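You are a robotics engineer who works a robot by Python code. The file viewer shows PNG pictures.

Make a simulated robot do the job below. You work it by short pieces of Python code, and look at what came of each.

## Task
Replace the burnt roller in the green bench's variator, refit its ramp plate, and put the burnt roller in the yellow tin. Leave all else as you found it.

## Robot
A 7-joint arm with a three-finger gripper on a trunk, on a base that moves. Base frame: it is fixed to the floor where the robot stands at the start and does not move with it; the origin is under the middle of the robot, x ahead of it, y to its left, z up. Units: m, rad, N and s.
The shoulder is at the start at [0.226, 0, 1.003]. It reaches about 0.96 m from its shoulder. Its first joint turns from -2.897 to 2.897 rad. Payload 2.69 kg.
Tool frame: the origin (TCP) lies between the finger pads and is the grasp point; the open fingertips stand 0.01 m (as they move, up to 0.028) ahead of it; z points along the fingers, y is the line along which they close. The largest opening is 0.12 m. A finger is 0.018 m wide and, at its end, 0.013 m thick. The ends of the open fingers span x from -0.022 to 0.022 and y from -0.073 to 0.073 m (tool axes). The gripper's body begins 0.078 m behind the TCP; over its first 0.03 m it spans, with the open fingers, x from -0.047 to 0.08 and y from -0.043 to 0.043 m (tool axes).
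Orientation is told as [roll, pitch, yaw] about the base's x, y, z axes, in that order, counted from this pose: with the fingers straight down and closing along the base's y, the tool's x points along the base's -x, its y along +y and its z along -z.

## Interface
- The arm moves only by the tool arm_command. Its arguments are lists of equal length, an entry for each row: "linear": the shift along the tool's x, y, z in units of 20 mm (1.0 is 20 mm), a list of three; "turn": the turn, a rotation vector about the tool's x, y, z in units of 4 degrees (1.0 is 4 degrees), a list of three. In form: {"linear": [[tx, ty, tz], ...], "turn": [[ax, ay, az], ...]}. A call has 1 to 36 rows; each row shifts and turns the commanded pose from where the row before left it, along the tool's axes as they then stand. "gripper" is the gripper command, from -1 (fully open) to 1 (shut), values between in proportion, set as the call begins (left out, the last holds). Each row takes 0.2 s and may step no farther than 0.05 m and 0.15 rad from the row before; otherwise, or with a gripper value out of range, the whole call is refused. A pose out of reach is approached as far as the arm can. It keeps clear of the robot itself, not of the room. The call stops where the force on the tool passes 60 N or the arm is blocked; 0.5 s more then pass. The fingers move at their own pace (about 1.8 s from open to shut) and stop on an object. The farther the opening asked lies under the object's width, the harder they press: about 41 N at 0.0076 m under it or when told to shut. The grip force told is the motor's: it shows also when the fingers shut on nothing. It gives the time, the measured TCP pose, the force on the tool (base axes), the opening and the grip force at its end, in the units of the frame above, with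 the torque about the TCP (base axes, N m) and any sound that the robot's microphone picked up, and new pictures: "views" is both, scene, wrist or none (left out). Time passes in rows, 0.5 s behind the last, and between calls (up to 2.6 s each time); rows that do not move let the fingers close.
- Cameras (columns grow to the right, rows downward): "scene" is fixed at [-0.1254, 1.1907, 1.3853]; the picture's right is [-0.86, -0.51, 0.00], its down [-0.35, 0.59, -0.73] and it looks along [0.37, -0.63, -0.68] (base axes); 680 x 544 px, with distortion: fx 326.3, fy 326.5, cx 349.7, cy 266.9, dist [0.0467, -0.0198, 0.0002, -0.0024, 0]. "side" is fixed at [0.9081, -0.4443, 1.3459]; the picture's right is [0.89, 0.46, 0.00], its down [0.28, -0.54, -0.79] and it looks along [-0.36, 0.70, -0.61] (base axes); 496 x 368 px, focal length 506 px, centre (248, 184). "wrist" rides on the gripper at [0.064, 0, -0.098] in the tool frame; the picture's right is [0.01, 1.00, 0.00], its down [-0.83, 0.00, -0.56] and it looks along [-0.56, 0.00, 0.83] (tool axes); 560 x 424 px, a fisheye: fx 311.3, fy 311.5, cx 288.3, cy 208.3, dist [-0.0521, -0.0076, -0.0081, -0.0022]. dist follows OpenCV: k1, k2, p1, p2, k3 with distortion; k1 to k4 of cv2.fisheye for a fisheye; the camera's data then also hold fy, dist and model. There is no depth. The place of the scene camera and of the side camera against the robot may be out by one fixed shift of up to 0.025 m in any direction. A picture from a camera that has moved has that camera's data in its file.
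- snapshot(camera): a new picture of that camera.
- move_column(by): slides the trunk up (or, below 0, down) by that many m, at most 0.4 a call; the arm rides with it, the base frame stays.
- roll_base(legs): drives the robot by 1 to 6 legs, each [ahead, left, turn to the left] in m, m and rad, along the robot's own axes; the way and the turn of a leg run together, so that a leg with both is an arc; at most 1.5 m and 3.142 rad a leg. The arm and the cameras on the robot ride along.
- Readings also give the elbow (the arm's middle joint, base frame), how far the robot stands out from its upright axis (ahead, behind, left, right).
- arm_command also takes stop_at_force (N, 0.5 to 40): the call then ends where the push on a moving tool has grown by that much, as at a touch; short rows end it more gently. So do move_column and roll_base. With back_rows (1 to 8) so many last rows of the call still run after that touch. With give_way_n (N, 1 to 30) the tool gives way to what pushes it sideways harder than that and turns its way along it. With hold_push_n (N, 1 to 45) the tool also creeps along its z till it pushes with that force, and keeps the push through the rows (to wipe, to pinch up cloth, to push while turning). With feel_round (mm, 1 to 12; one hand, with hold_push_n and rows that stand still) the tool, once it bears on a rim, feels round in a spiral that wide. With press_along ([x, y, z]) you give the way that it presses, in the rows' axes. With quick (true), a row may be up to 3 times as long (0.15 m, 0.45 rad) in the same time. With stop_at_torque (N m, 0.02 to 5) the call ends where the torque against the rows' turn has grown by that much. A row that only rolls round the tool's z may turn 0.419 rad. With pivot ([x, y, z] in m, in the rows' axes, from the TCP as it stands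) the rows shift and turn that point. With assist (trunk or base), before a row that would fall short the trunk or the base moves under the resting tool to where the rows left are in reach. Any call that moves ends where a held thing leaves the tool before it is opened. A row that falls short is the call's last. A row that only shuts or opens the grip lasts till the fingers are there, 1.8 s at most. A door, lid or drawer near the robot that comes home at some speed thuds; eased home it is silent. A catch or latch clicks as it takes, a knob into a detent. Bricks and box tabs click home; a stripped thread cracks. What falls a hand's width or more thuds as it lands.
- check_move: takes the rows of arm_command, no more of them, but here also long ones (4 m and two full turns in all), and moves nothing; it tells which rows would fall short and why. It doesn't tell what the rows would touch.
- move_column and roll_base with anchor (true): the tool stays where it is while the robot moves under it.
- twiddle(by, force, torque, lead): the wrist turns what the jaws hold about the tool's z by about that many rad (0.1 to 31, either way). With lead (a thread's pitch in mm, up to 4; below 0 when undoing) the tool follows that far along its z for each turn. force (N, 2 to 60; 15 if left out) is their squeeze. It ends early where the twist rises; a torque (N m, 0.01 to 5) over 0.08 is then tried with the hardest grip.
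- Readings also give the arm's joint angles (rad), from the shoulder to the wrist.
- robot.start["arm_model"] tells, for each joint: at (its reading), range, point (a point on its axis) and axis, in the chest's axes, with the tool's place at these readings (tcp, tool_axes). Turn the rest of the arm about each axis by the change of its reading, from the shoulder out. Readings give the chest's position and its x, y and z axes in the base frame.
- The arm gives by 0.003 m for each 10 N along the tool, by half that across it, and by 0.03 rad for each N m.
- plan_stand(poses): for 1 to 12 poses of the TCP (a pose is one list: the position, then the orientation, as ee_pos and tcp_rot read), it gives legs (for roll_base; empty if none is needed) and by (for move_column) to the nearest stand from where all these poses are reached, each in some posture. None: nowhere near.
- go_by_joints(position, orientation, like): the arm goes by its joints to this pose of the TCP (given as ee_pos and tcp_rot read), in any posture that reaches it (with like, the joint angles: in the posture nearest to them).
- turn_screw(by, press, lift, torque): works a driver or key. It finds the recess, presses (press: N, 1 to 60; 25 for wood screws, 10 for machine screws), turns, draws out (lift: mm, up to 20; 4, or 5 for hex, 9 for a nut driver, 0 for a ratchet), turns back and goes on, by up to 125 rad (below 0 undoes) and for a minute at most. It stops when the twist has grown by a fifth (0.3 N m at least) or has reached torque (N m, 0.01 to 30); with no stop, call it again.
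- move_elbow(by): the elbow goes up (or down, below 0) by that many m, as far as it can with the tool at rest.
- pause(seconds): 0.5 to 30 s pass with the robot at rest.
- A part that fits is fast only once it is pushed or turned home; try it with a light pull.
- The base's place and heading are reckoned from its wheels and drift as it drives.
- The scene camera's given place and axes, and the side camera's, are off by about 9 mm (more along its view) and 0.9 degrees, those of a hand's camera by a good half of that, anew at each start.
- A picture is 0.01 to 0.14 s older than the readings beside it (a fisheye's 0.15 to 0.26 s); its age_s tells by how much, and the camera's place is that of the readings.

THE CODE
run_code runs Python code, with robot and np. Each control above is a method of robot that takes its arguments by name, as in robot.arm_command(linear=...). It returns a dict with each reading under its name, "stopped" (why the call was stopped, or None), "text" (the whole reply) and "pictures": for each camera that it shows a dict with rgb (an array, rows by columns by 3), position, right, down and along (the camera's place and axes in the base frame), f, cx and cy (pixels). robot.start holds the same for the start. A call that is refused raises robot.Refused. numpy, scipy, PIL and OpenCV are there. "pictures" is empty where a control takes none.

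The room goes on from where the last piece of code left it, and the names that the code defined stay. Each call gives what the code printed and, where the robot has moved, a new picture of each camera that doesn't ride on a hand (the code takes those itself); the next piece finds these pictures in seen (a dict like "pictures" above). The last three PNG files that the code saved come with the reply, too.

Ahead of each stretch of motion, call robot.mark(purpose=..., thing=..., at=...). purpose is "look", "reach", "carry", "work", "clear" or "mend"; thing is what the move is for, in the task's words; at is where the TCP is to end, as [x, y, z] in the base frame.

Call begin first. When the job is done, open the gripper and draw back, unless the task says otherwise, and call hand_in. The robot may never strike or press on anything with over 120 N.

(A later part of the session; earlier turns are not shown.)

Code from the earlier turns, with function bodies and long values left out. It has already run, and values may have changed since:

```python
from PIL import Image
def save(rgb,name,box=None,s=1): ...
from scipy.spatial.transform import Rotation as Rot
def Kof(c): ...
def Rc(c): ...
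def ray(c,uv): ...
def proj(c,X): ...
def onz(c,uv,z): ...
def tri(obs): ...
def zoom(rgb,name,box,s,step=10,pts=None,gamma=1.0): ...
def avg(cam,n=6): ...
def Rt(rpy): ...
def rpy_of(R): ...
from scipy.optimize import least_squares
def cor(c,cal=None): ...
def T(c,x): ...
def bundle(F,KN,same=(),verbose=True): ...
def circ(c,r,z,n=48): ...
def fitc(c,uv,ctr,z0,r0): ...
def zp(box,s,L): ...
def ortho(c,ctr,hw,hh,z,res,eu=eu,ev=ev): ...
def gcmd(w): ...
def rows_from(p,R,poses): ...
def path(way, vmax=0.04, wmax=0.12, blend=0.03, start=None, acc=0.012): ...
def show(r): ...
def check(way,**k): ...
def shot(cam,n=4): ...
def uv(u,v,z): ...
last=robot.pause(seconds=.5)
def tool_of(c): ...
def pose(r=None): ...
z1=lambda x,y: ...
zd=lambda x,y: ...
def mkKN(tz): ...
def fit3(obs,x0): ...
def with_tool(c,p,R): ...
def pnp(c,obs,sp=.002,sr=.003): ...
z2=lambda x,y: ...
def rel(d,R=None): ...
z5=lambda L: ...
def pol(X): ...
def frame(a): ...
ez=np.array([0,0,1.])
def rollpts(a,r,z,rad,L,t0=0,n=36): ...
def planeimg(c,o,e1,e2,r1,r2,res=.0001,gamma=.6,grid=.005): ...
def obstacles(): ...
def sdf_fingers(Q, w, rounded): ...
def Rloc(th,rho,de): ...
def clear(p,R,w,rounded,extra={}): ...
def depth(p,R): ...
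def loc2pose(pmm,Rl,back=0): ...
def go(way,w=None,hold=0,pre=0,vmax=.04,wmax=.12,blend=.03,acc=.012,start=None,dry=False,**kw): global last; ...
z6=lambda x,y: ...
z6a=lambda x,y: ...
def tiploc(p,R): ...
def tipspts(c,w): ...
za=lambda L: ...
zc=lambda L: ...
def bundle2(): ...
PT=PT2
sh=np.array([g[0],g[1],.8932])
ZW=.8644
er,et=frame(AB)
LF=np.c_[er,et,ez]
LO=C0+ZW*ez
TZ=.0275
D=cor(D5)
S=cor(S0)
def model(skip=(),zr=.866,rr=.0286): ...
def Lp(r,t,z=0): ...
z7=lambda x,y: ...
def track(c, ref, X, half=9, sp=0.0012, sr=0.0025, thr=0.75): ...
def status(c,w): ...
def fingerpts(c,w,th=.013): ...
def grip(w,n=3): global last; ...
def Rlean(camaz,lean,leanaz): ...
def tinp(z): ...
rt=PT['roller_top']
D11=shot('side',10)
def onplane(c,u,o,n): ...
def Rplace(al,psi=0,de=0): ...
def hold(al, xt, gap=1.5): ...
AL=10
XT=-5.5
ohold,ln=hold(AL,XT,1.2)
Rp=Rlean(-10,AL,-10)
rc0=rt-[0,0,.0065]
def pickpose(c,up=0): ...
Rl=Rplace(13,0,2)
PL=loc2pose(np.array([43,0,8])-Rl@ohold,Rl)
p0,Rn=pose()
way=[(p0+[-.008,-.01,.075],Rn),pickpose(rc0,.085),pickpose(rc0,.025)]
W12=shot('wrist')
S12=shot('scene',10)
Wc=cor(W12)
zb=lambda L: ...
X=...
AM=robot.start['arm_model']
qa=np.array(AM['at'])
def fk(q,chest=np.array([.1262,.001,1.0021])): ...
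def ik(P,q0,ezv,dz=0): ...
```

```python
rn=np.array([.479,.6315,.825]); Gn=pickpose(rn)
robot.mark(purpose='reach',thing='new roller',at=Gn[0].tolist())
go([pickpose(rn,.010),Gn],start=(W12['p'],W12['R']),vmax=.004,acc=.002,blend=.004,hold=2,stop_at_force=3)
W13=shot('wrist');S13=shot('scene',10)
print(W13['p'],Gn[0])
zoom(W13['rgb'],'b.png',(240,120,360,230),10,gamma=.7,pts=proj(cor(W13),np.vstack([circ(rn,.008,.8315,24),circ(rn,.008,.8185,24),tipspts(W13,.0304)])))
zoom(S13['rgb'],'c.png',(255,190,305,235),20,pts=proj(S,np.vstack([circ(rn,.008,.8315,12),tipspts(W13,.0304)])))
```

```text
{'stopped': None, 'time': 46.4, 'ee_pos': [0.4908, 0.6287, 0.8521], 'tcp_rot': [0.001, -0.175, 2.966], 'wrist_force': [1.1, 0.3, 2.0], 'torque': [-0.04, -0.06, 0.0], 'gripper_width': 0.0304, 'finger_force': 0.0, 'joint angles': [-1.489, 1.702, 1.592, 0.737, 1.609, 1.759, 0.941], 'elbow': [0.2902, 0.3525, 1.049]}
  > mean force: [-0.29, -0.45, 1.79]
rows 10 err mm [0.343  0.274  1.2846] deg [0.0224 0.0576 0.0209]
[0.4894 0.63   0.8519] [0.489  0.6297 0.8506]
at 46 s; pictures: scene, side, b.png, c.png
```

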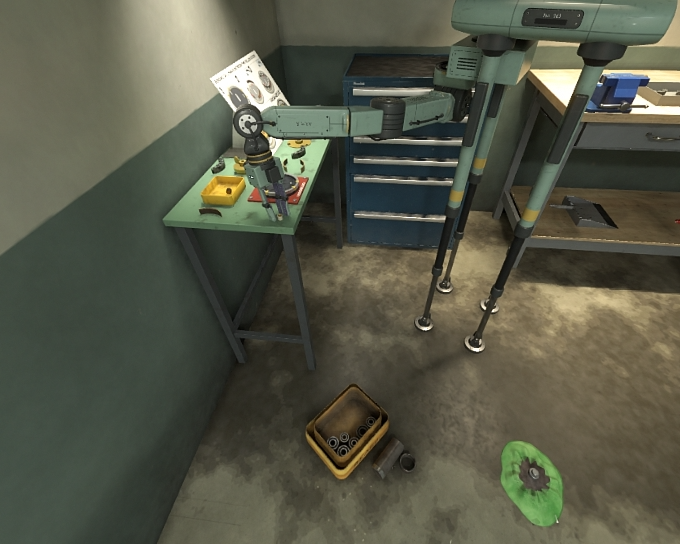

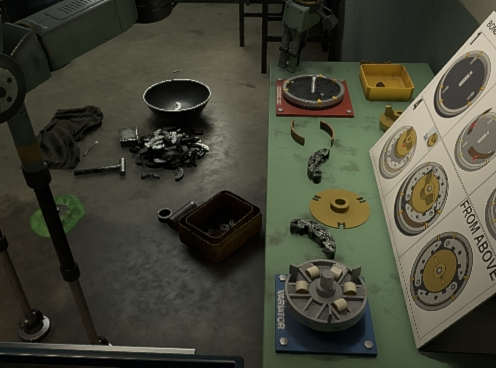

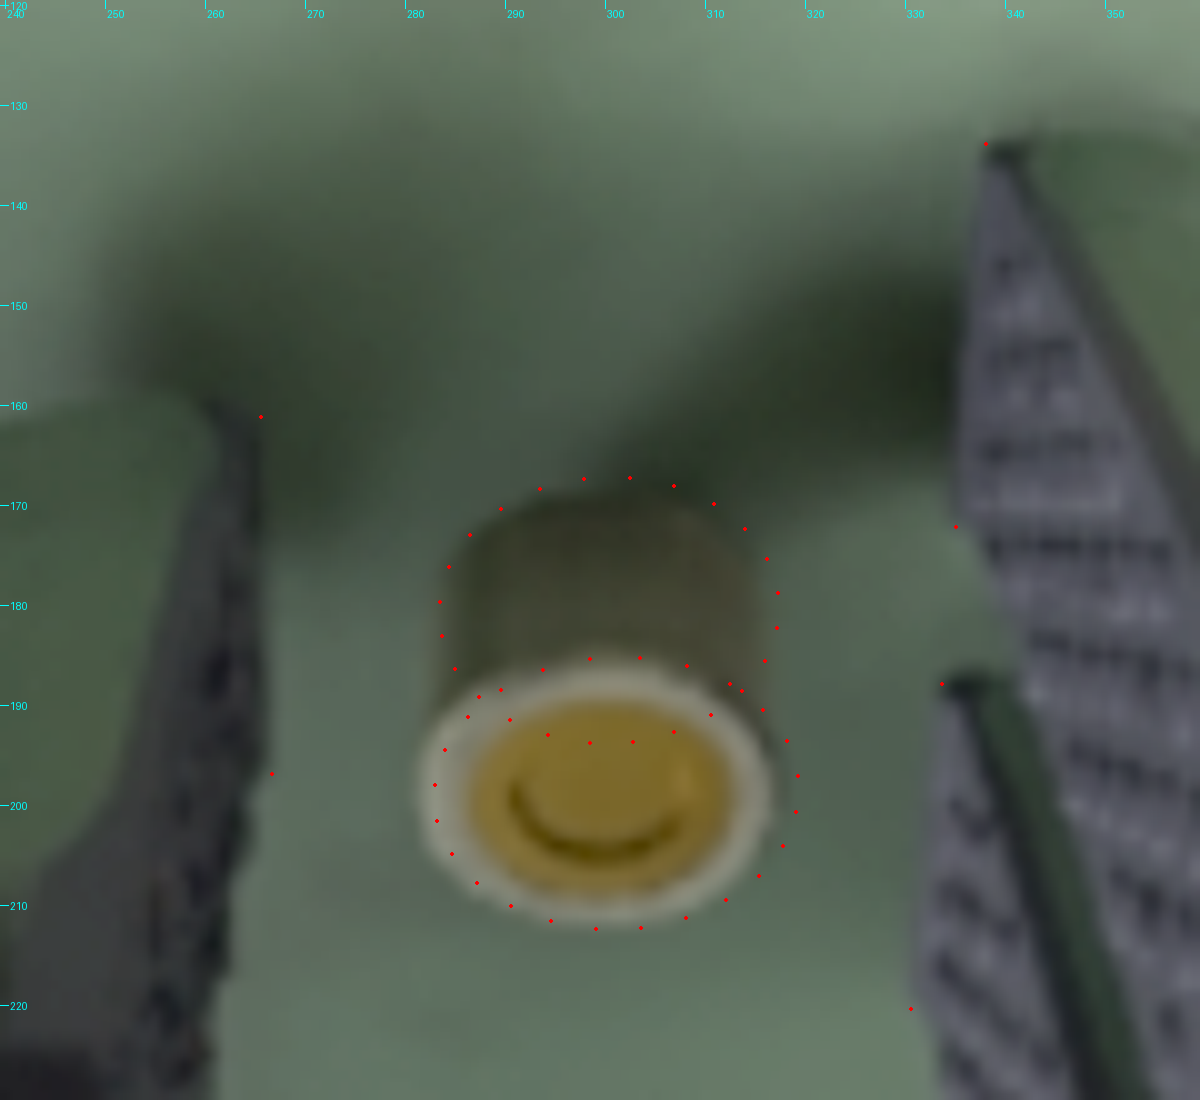

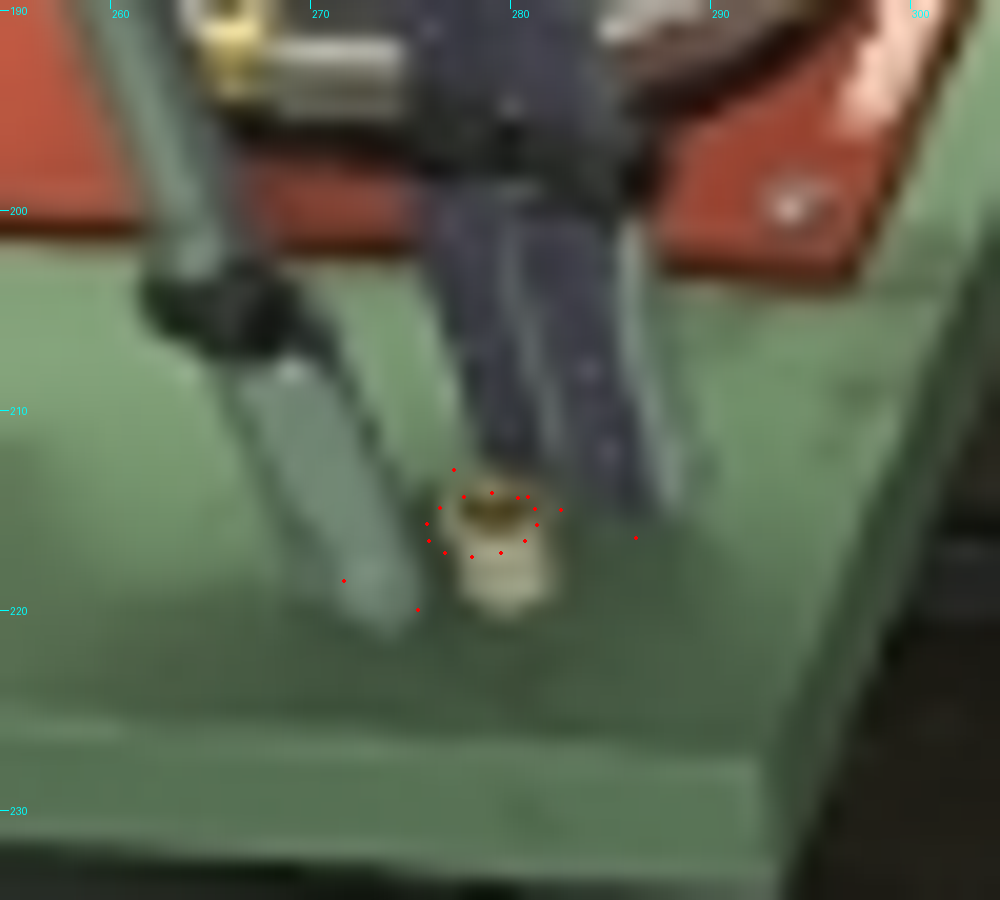

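```python
go([rel([0,0,.0008])],w=.0105,hold=4)
W14=shot('wrist')
zoom(W14['rgb'],'b.png',(240,120,360,230),10,gamma=.7,pts=proj(cor(W14),np.vstack([circ(rn,.008,.8315,24),circ(rn,.008,.8185,24),tipspts(W14,.016)])))
print(W14['p'])
```

```text
{'stopped': None, 'time': 48.2, 'ee_pos': [0.4902, 0.6294, 0.8511], 'tcp_rot': [0.001, -0.175, 2.966], 'wrist_force': [0.6, -0.3, -0.5], 'torque': [-0.01, 0.01, 0.01], 'gripper_width': 0.0162, 'finger_force': 25.6, 'joint angles': [-1.484, 1.702, 1.592, 0.73, 1.609, 1.759, 0.944], 'elbow': [0.2935, 0.3525, 1.05]}
  > mean force: [0.04, -0.14, -0.1]
rows 5 err mm [ 0.2636  0.2122 -1.0327] deg [-0.0238 -0.0922 -0.1074]
[0.4896 0.6302 0.8517]
at 48 s; pictures: scene, side, b.png
```

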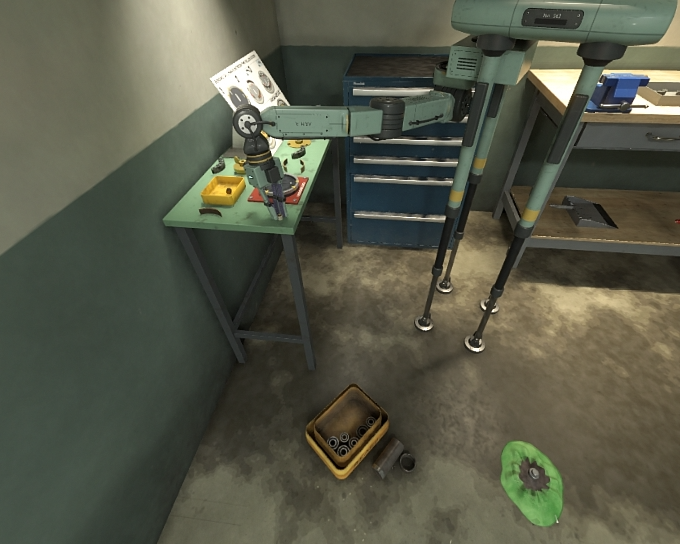

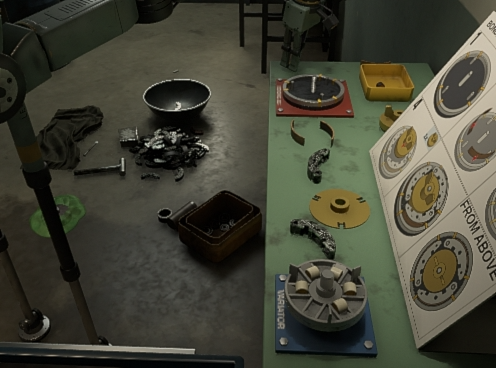

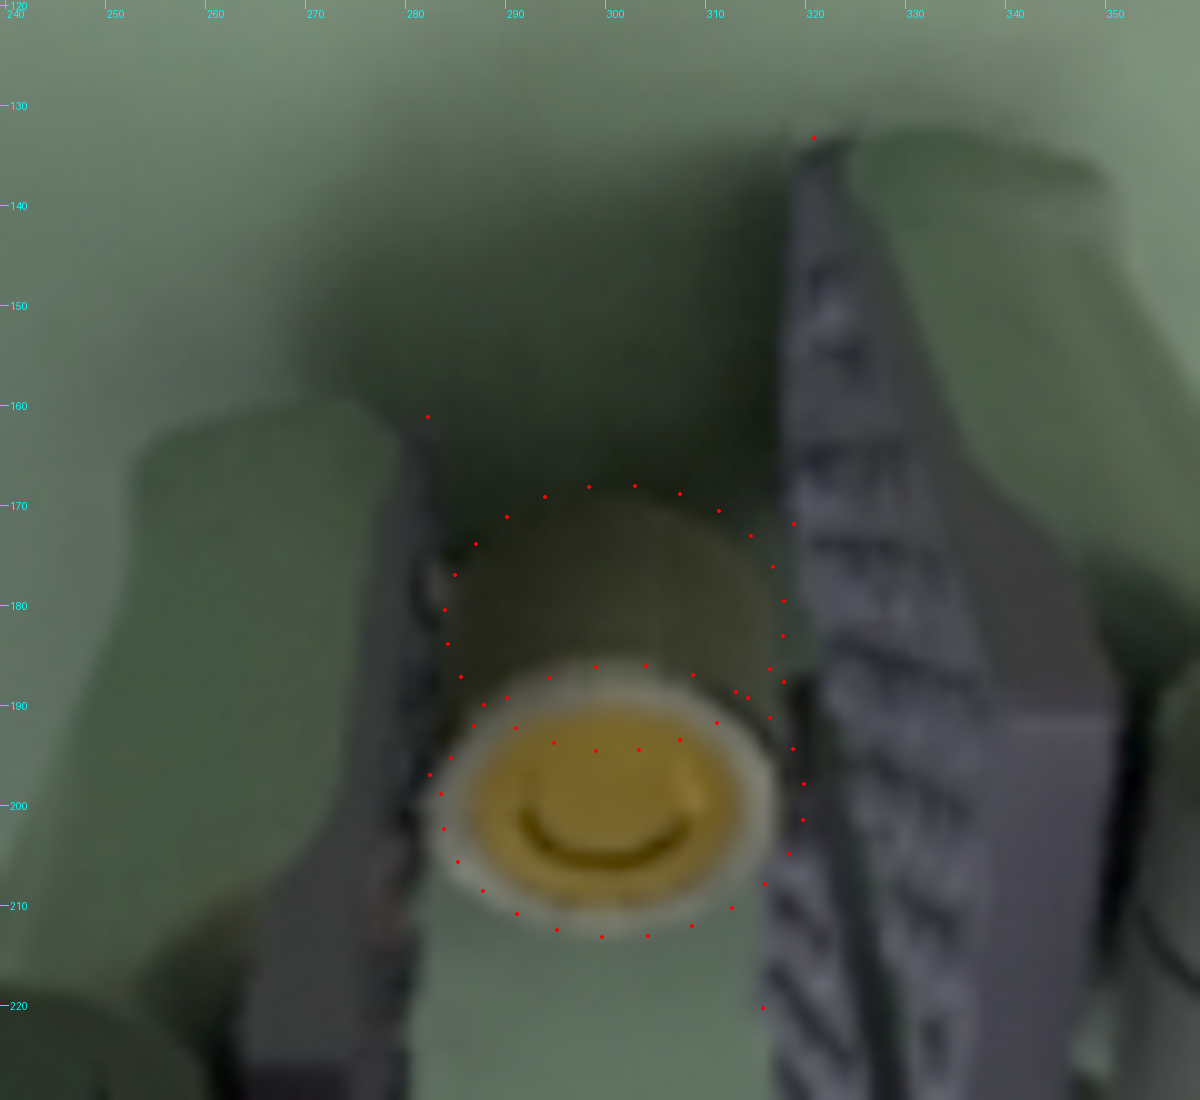

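```python
oh=W14['R'].T@(rn-W14['p']); oh[1]=-.0003; axh=W14['R'].T@[0,0,-1]; print(oh,axh)
Rl=Rplace(12.5,0,1.5); RPL=LF@Rl
def placepose(r,t,z,R=None):
    R=RPL if R is None else R; return Lp(r,t,z)-R@oh,R
p0,Rn=pose(); top=placepose(44,0,8+30+130)
way=[(p0+[0,0,.06],Rn),top]
ps=path(way,.04,.11,.035,acc=.01); L,Tn=rows_from(p0,Rn,ps); t=robot.check_move(linear=L,turn=Tn)['text']; print(len(L),t)
if t.startswith('every'):
    robot.mark(purpose='carry',thing='new roller',at=placepose(43,0,8)[0].tolist())
    r=go(way,vmax=.04,wmax=.11,blend=.035,acc=.01)
    print(r['chest position'])
    if r['stopped'] is None and r['gripper_width']>.014:
        last=robot.move_column(by=-.13); show(last); last=robot.pause(seconds=.5); print(last['ee_pos'],last['chest position'])
    W15=shot('wrist');D15=shot('side',10)
    zoom(W15['rgb'],'a.png',(0,0,560,424),2.2,step=20,gamma=.8,pts=proj(cor(W15),model(skip=(4,))))
    zoom(W15['rgb'],'b.png',(240,120,360,230),10,gamma=.7)
    zoom(D15['rgb'],'c.png',(220,240,380,368),8,gamma=.55)
```

```text
[-0.0059 -0.0003  0.0281] [0.1731 0.0001 0.9849]
25 every row is in reach
{'stopped': None, 'time': 53.7, 'ee_pos': [0.7789, -0.0711, 1.0468], 'tcp_rot': [0.016, 1.353, 3.086], 'wrist_force': [0.8, -0.5, 0.2], 'torque': [-0.01, 0.02, -0.02], 'gripper_width': 0.0162, 'finger_force': 25.9, 'joint angles': [-1.028, 1.672, 1.309, 2.356, 2.627, 1.314, -1.4], 'elbow': [0.4407, 0.2881, 1.0487]}
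rows 25 err mm [-0.7713 -1.6743  2.4194] deg [-0.1092 -0.1217 -0.1159]
[0.1264, 0.0007, 1.0023]
{'stopped': None, 'time': 55.8, 'ee_pos': [0.7777, -0.0687, 0.9177], 'tcp_rot': [0.015, 1.353, 3.084], 'wrist_force': [-0.4, -0.3, -0.4], 'torque': [0.01, 0.04, 0.01], 'gripper_width': 0.0162, 'finger_force': 26.3, 'joint angles': [-1.031, 1.674, 1.314, 2.36, 2.63, 1.311, -1.403], 'elbow': [0.4383, 0.2885, 0.9241]}
[0.777, -0.0701, 0.917] [0.1268, -0.001, 0.8771]
at 56 s; pictures: scene, side, a.png, b.png, c.png
```

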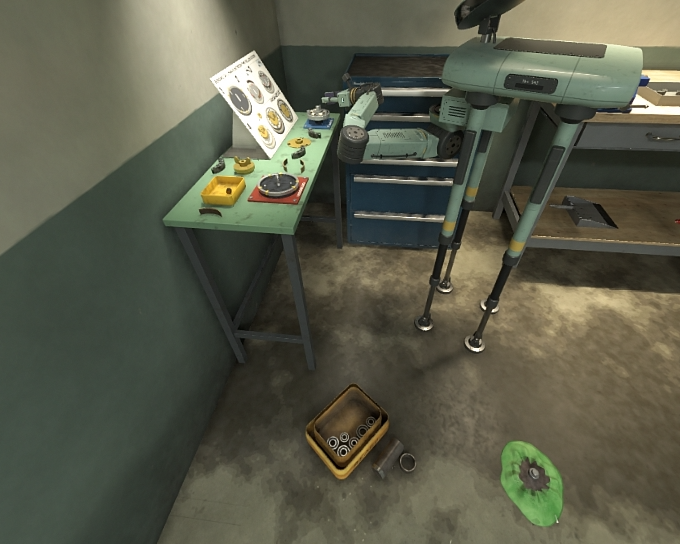

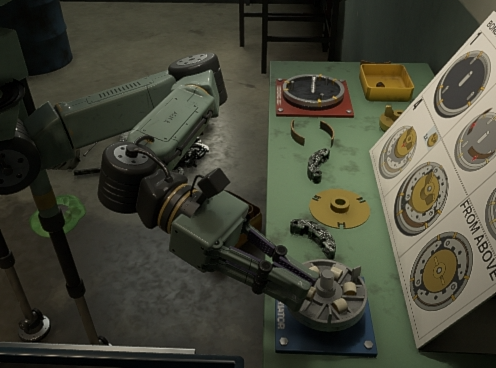

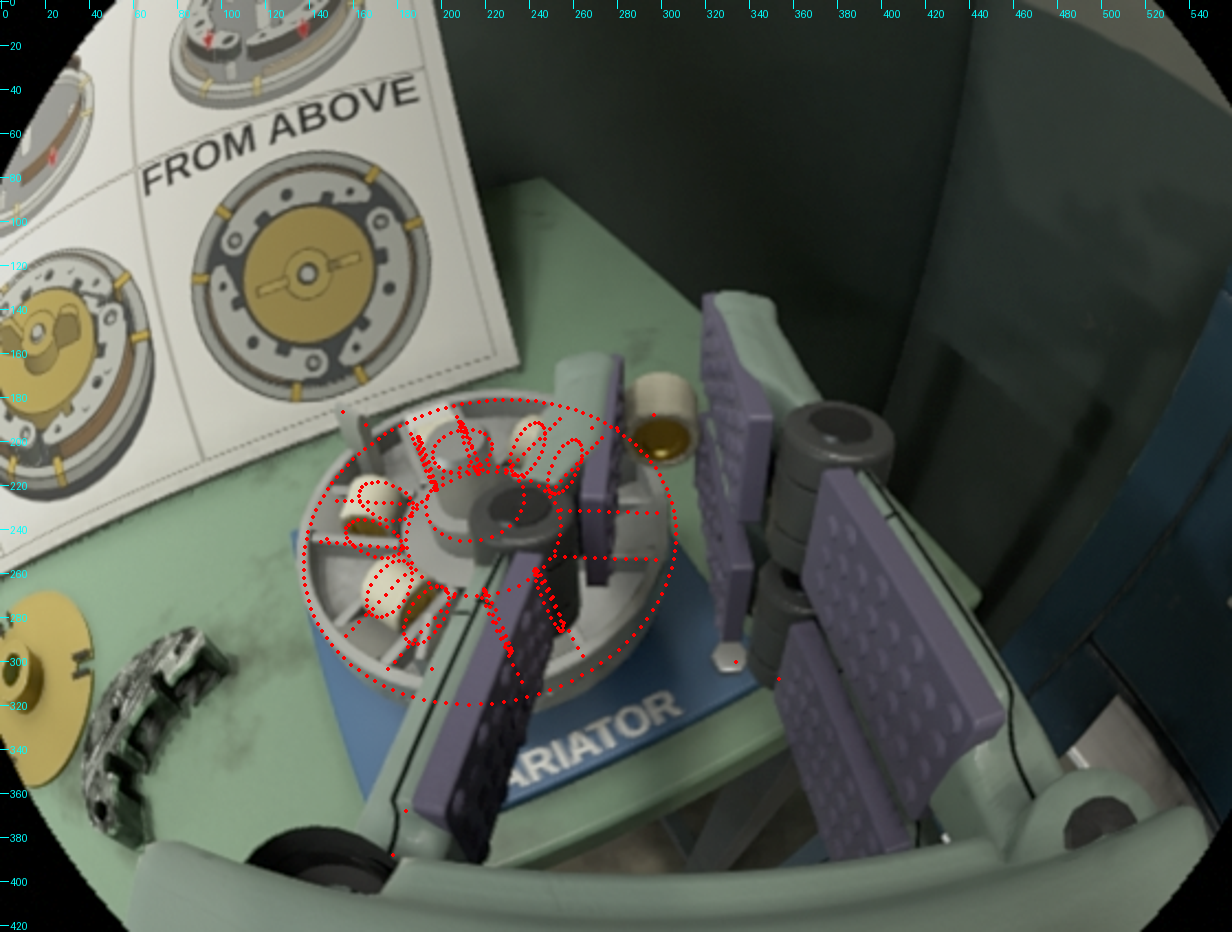

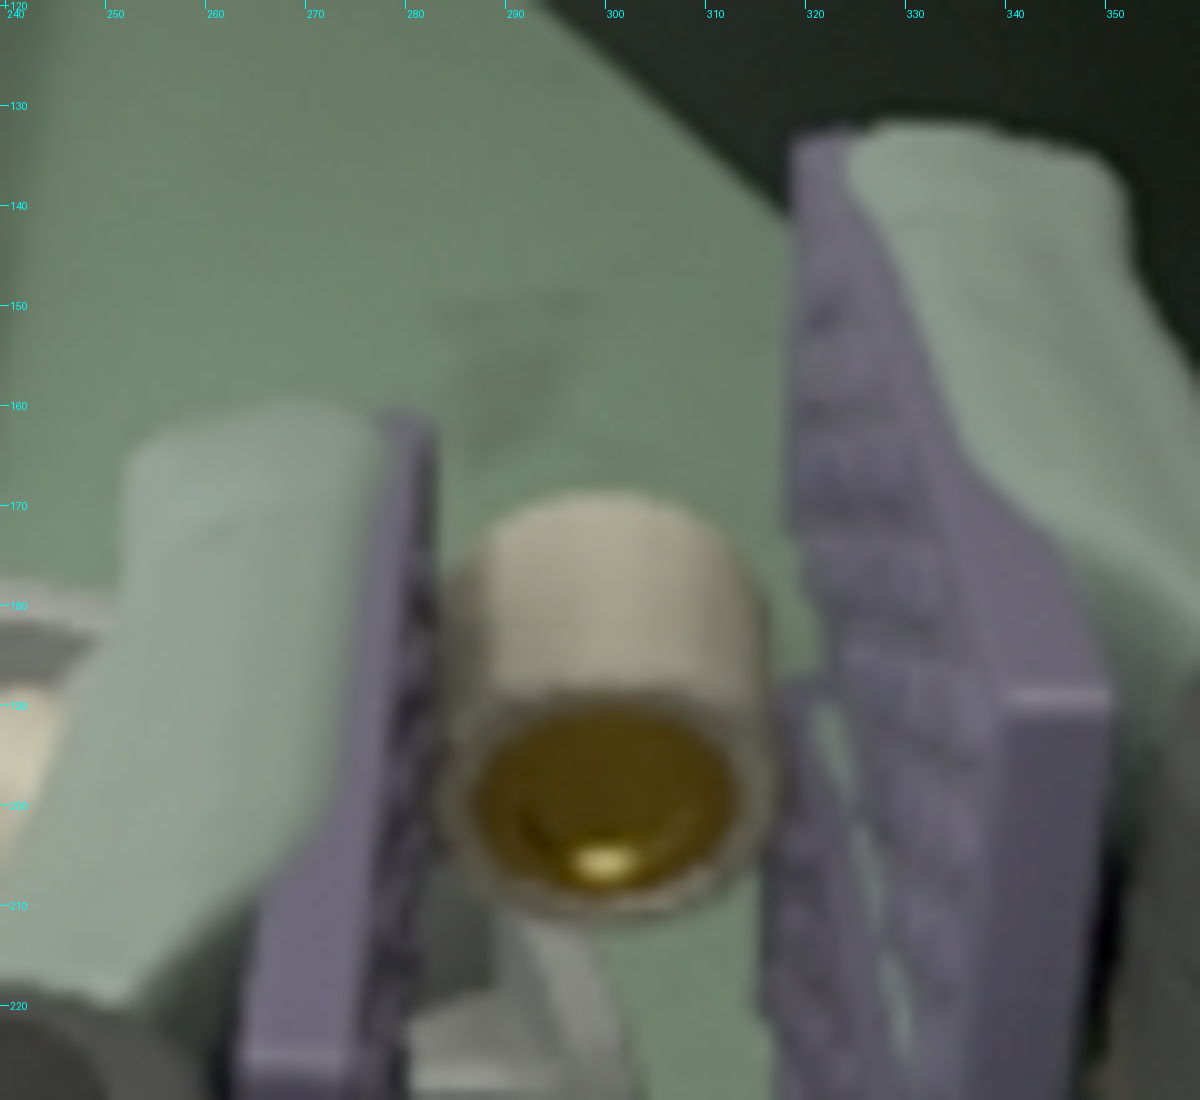

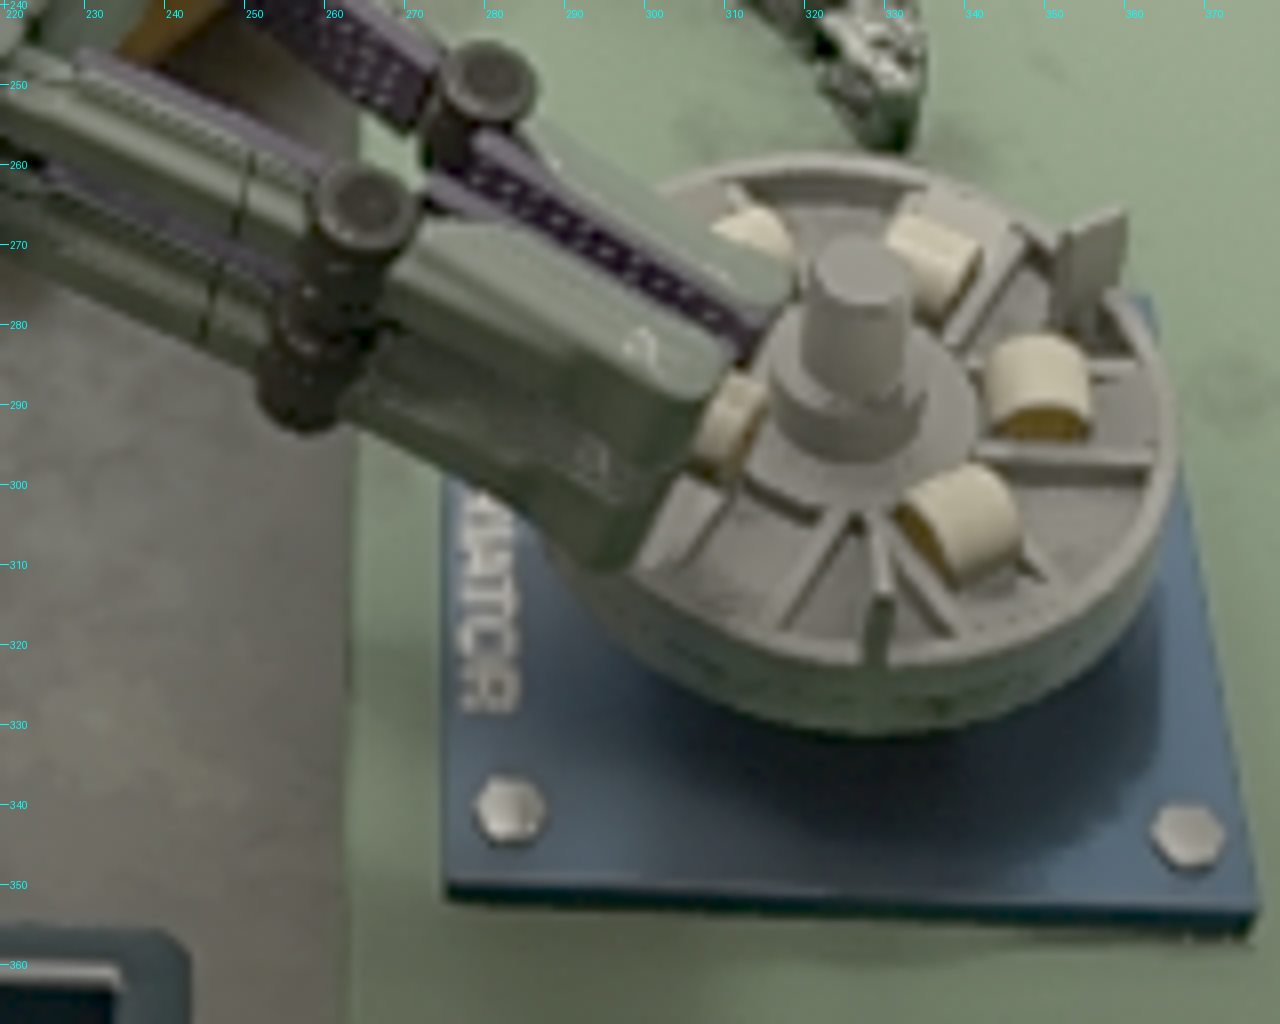

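```python
zoom(W15['rgb'],'a.png',(120,150,350,340),5.6,gamma=.8)
def heldpts(c,n=24):
    a=c['R']@axh; y=c['R'][:,1]; x=np.cross(y,a); t=np.linspace(0,2*np.pi,n,endpoint=False)[:,None]
    return np.vstack([T(c,oh)+s*.0065*a+.008*(np.cos(t)*x+np.sin(t)*y) for s in(-1,1)])
zoom(D15['rgb'],'b.png',(280,265,335,320),20,gamma=.55,pts=proj(D,np.vstack([heldpts(W15),tipspts(W15,.0162)])))
print(LF.T@(T(W15,oh)-LO)*1000)
```

```text
[44.5385 -2.275  41.4893]
at 56 s; pictures: a.png, b.png
```

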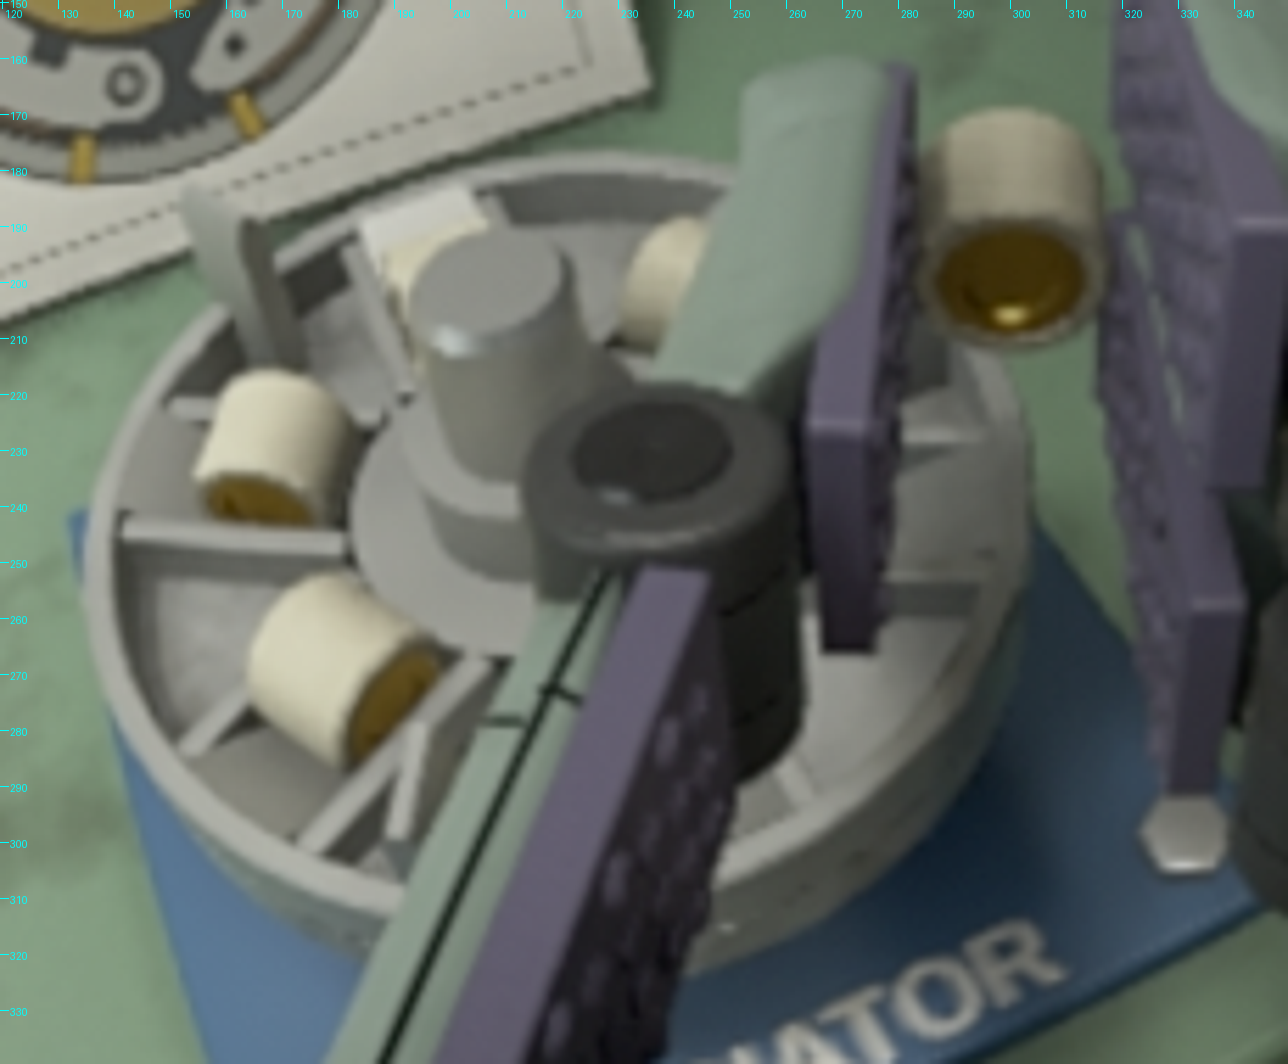

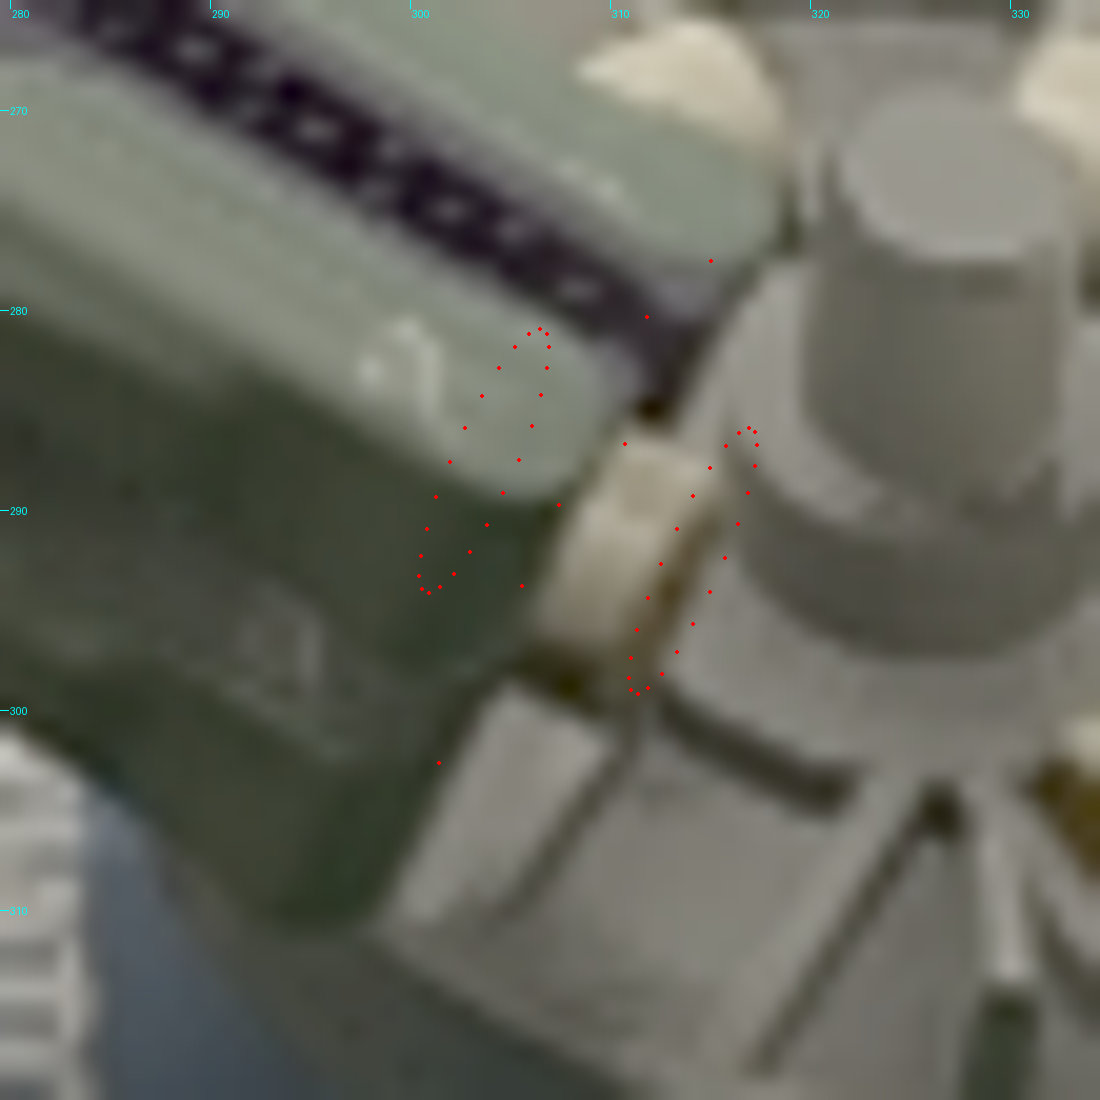

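```python
def pnp2(c,obs,rim=None,walls=(),sp=.002,sr=.003):
    p,R=tool_of(c); X=np.array([PT[k] if isinstance(k,str) else k for k,u in obs]);U=np.array([u for k,u in obs])
    mk=lambda v:with_tool(c,p+v[:3],Rot.from_rotvec(v[3:]).as_matrix()@R)
    def f(v):
        C=cor(mk(v)); r=[((proj(C,X)-U)/.6).ravel()]
        if rim is not None: r.append((np.linalg.norm(onz(C,rim,.8654)[:,:2]-sh[:2],axis=1)-.05)/.0003)
        for u,t in walls: r.append(np.atleast_1d(((onz(C,u,ZW)-LO)@et-t/1000)/.0003))
        return np.concatenate(r+[v[:3]/sp,v[3:]/sr])
    s=least_squares(f,np.zeros(6),x_scale=.001,loss='soft_l1')
    print('shift mm',s.x[:3]*1000,'deg',np.degrees(s.x[3:]),'res',np.round(s.fun[:-6],1)); return mk(s.x)
zq=lambda L:zp((120,150),5.6,L)
W15p=pnp2(W15,[('shaft',zq((485,281))),('bluebolt_FR',zq((1185,832))),('ribB',zq((191,188))),('ribBi',zq((245,222))),('ribAi',zq((420,730))),('ribAo',zq((399,838)))],
  rim=zq([(84,560),(600,151),(1032,500),(250,848),(900,790),(740,868),(160,350)]),walls=[(zq([(130,533),(335,543)]),-8.6),(zq([(930,436)]),8.6)])
print(LF.T@(T(W15p,oh)-LO)*1000,LF.T@W15p['R']@axh)
zoom(W15['rgb'],'a.png',(120,150,350,340),5.6,gamma=.8,pts=proj(cor(W15p),np.vstack([model(skip=(4,)),heldpts(W15p)])))
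zoom(D15['rgb'],'b.png',(280,265,335,320),20,gamma=.55,pts=proj(D,np.vstack([heldpts(W15p),tipspts(W15p,.0162)]+[Lp(r,t) for r in range(20,47,2) for t in(-7.5,7.5)])))
```

```text
shift mm [-1.0151 -1.592  -2.0549] deg [-0.0915  0.1107  0.0735] res [ 0.2  0.5  0.6 -1.1 -1.8 -0.2 -0.6 -0.7 -0.4 -0.9  0.6  0.2 -0.3  4.2 -0.2 -4.6  3.  -4.   5.1 -2.8 -0.4 -0.4]
[46.2118 -3.1475 39.3866] [-0.0264  0.9987 -0.0446]
at 56 s; pictures: a.png, b.png
```

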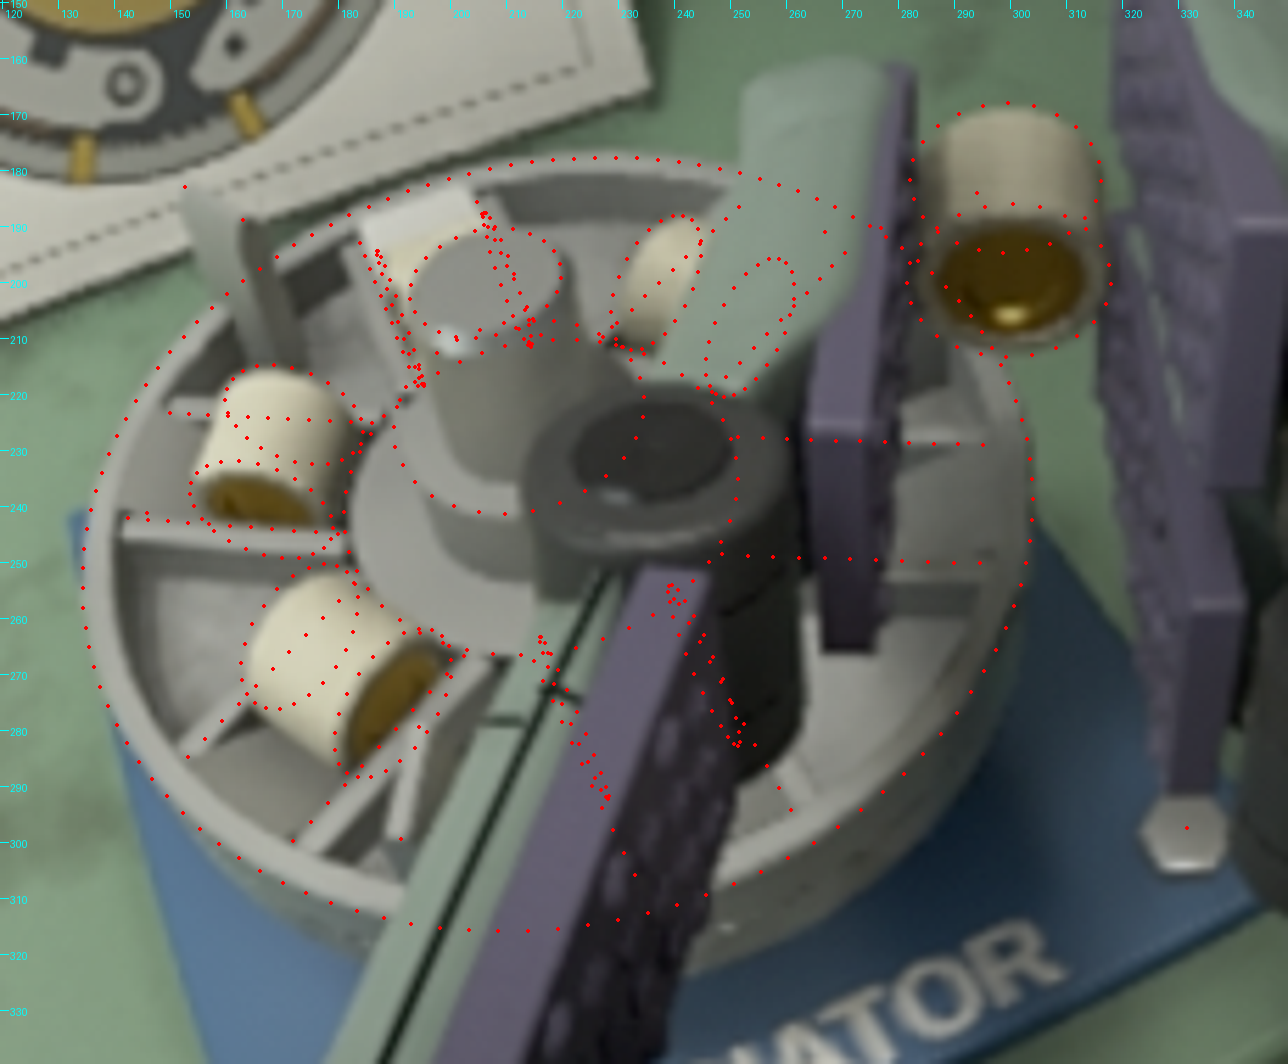

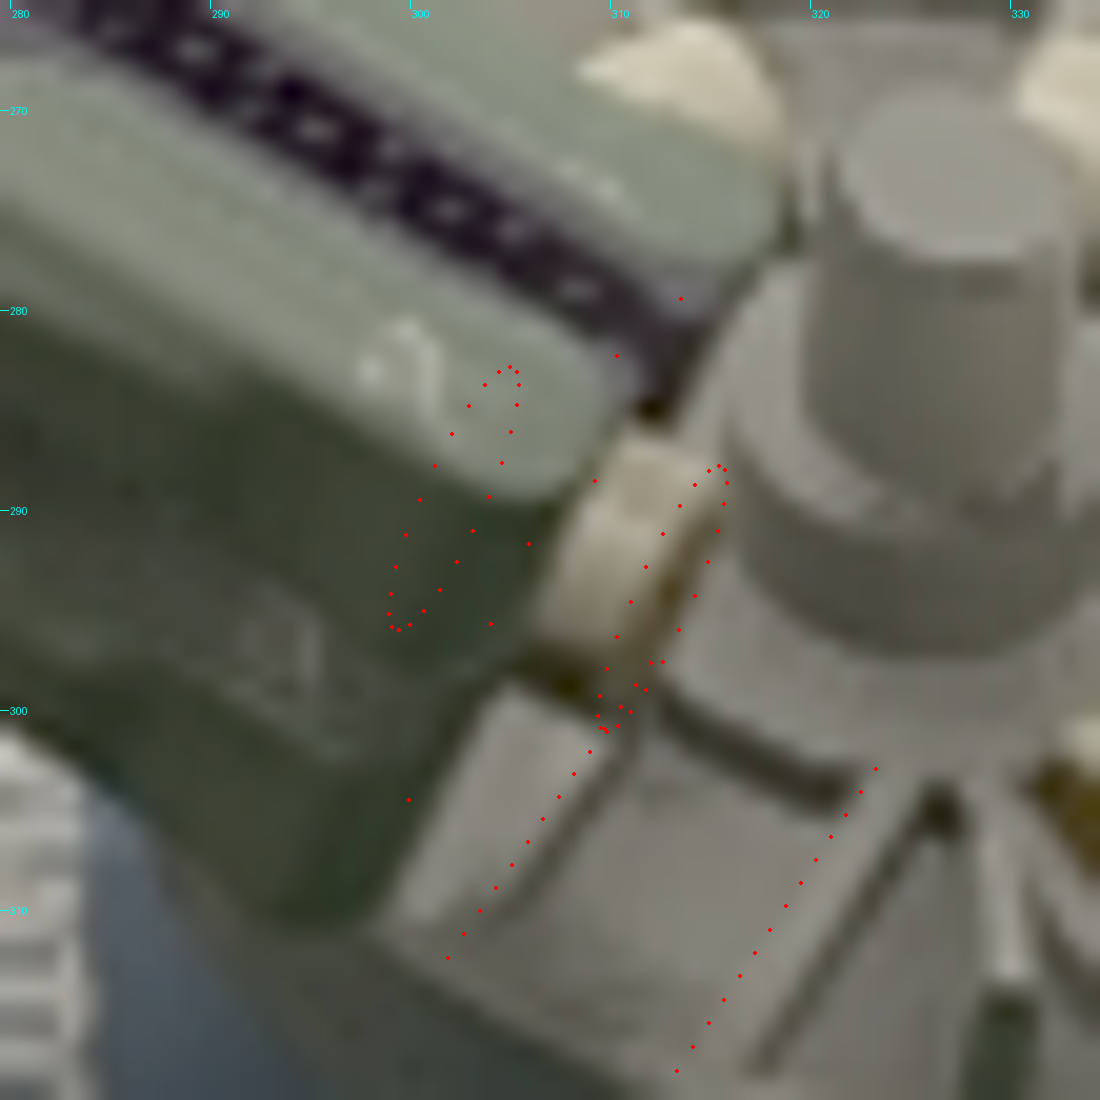

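```python
robot.mark(purpose='carry',thing='new roller',at=placepose(43,0,8)[0].tolist())
go([placepose(44,-.3,26),placepose(43.4,-.3,11.5)],start=(W15p['p'],W15p['R']),vmax=.005,acc=.002,blend=.005,hold=3,stop_at_force=4)
W16=shot('wrist');D16=shot('side',10)
XG=['ribBi','ribB',Lp(-45,-8.6),Lp(-21,-8.6),Lp(-44,8.6),Lp(-30,-35),Lp(-15,-43),Lp(-15,43),Lp(-30,35),'cardR','shoehole',Lp(-6,0,29),'bluecorner_FL']
W16p=track(W16,W15p,XG,sp=.003,thr=.85)
print(LF.T@(T(W16p,oh)-LO)*1000,LF.T@W16p['R']@axh); status(W16p,16.2)
zoom(W16['rgb'],'a.png',(100,110,360,320),5,gamma=.8,pts=proj(cor(W16p),np.vstack([model(skip=(4,)),heldpts(W16p)])))
zoom(D16['rgb'],'b.png',(280,280,335,335),20,gamma=.55,pts=proj(D,np.vstack([heldpts(W16p)]+[Lp(r,t) for r in range(20,47,2) for t in(-7.5,7.5)])))
```

```text
{'stopped': None, 'time': 58.6, 'ee_pos': [0.7812, -0.0668, 0.8894], 'tcp_rot': [0.016, 1.353, 3.086], 'wrist_force': [0.5, 0.0, -0.7], 'torque': [-0.01, -0.02, 0.0], 'gripper_width': 0.0162, 'finger_force': 25.7, 'joint angles': [-1.035, 1.623, 1.386, 2.368, 2.719, 1.299, -1.415], 'elbow': [0.4391, 0.2913, 0.9003]}
  > mean force: [-0.46, 0.04, -0.17]
rows 11 err mm [1.9753 0.5043 0.3217] deg [-0.1301 -0.0517 -0.0203]
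pnp shift mm [-0.7516 -0.4447 -1.4471] deg [ 0.0013  0.0148 -0.0681] res [ 0.1 -0.2 -0.   0.4  0.6 -0.1 -0.2 -0.2 -0.3  0.2]
pnp shift mm [-0.7467 -0.4163 -1.4356] deg [ 0.0009  0.015  -0.0768] res [ 0.2 -0.1 -0.1  0.4  0.7 -0.2 -0.3 -0.2 -0.3  0.2]
[43.2594  0.9254 10.4066] [-0.0243  0.9988 -0.0434]
tip [43.5295  1.6207 16.3276] [-89.5743   1.3426  77.5427]
{'shaft': 14.44, 'collar': 10.11, 'rim': 1.78, 'wall': 5.89, 'nb+': 17.55, 'nb-': 3.94, 'rib': 16.7, 'rib2': 21.84, 'self': -1.2} [-6.6 -9. ]
{'shaft': 14.75, 'collar': 10.87, 'rim': 1.78, 'wall': 5.89, 'nb+': 18.95, 'nb-': 4.06, 'rib': 16.2, 'rib2': 22.04, 'self': -1.2} [-6.6 -9. ]
at 59 s; pictures: scene, side, a.png, b.png
```

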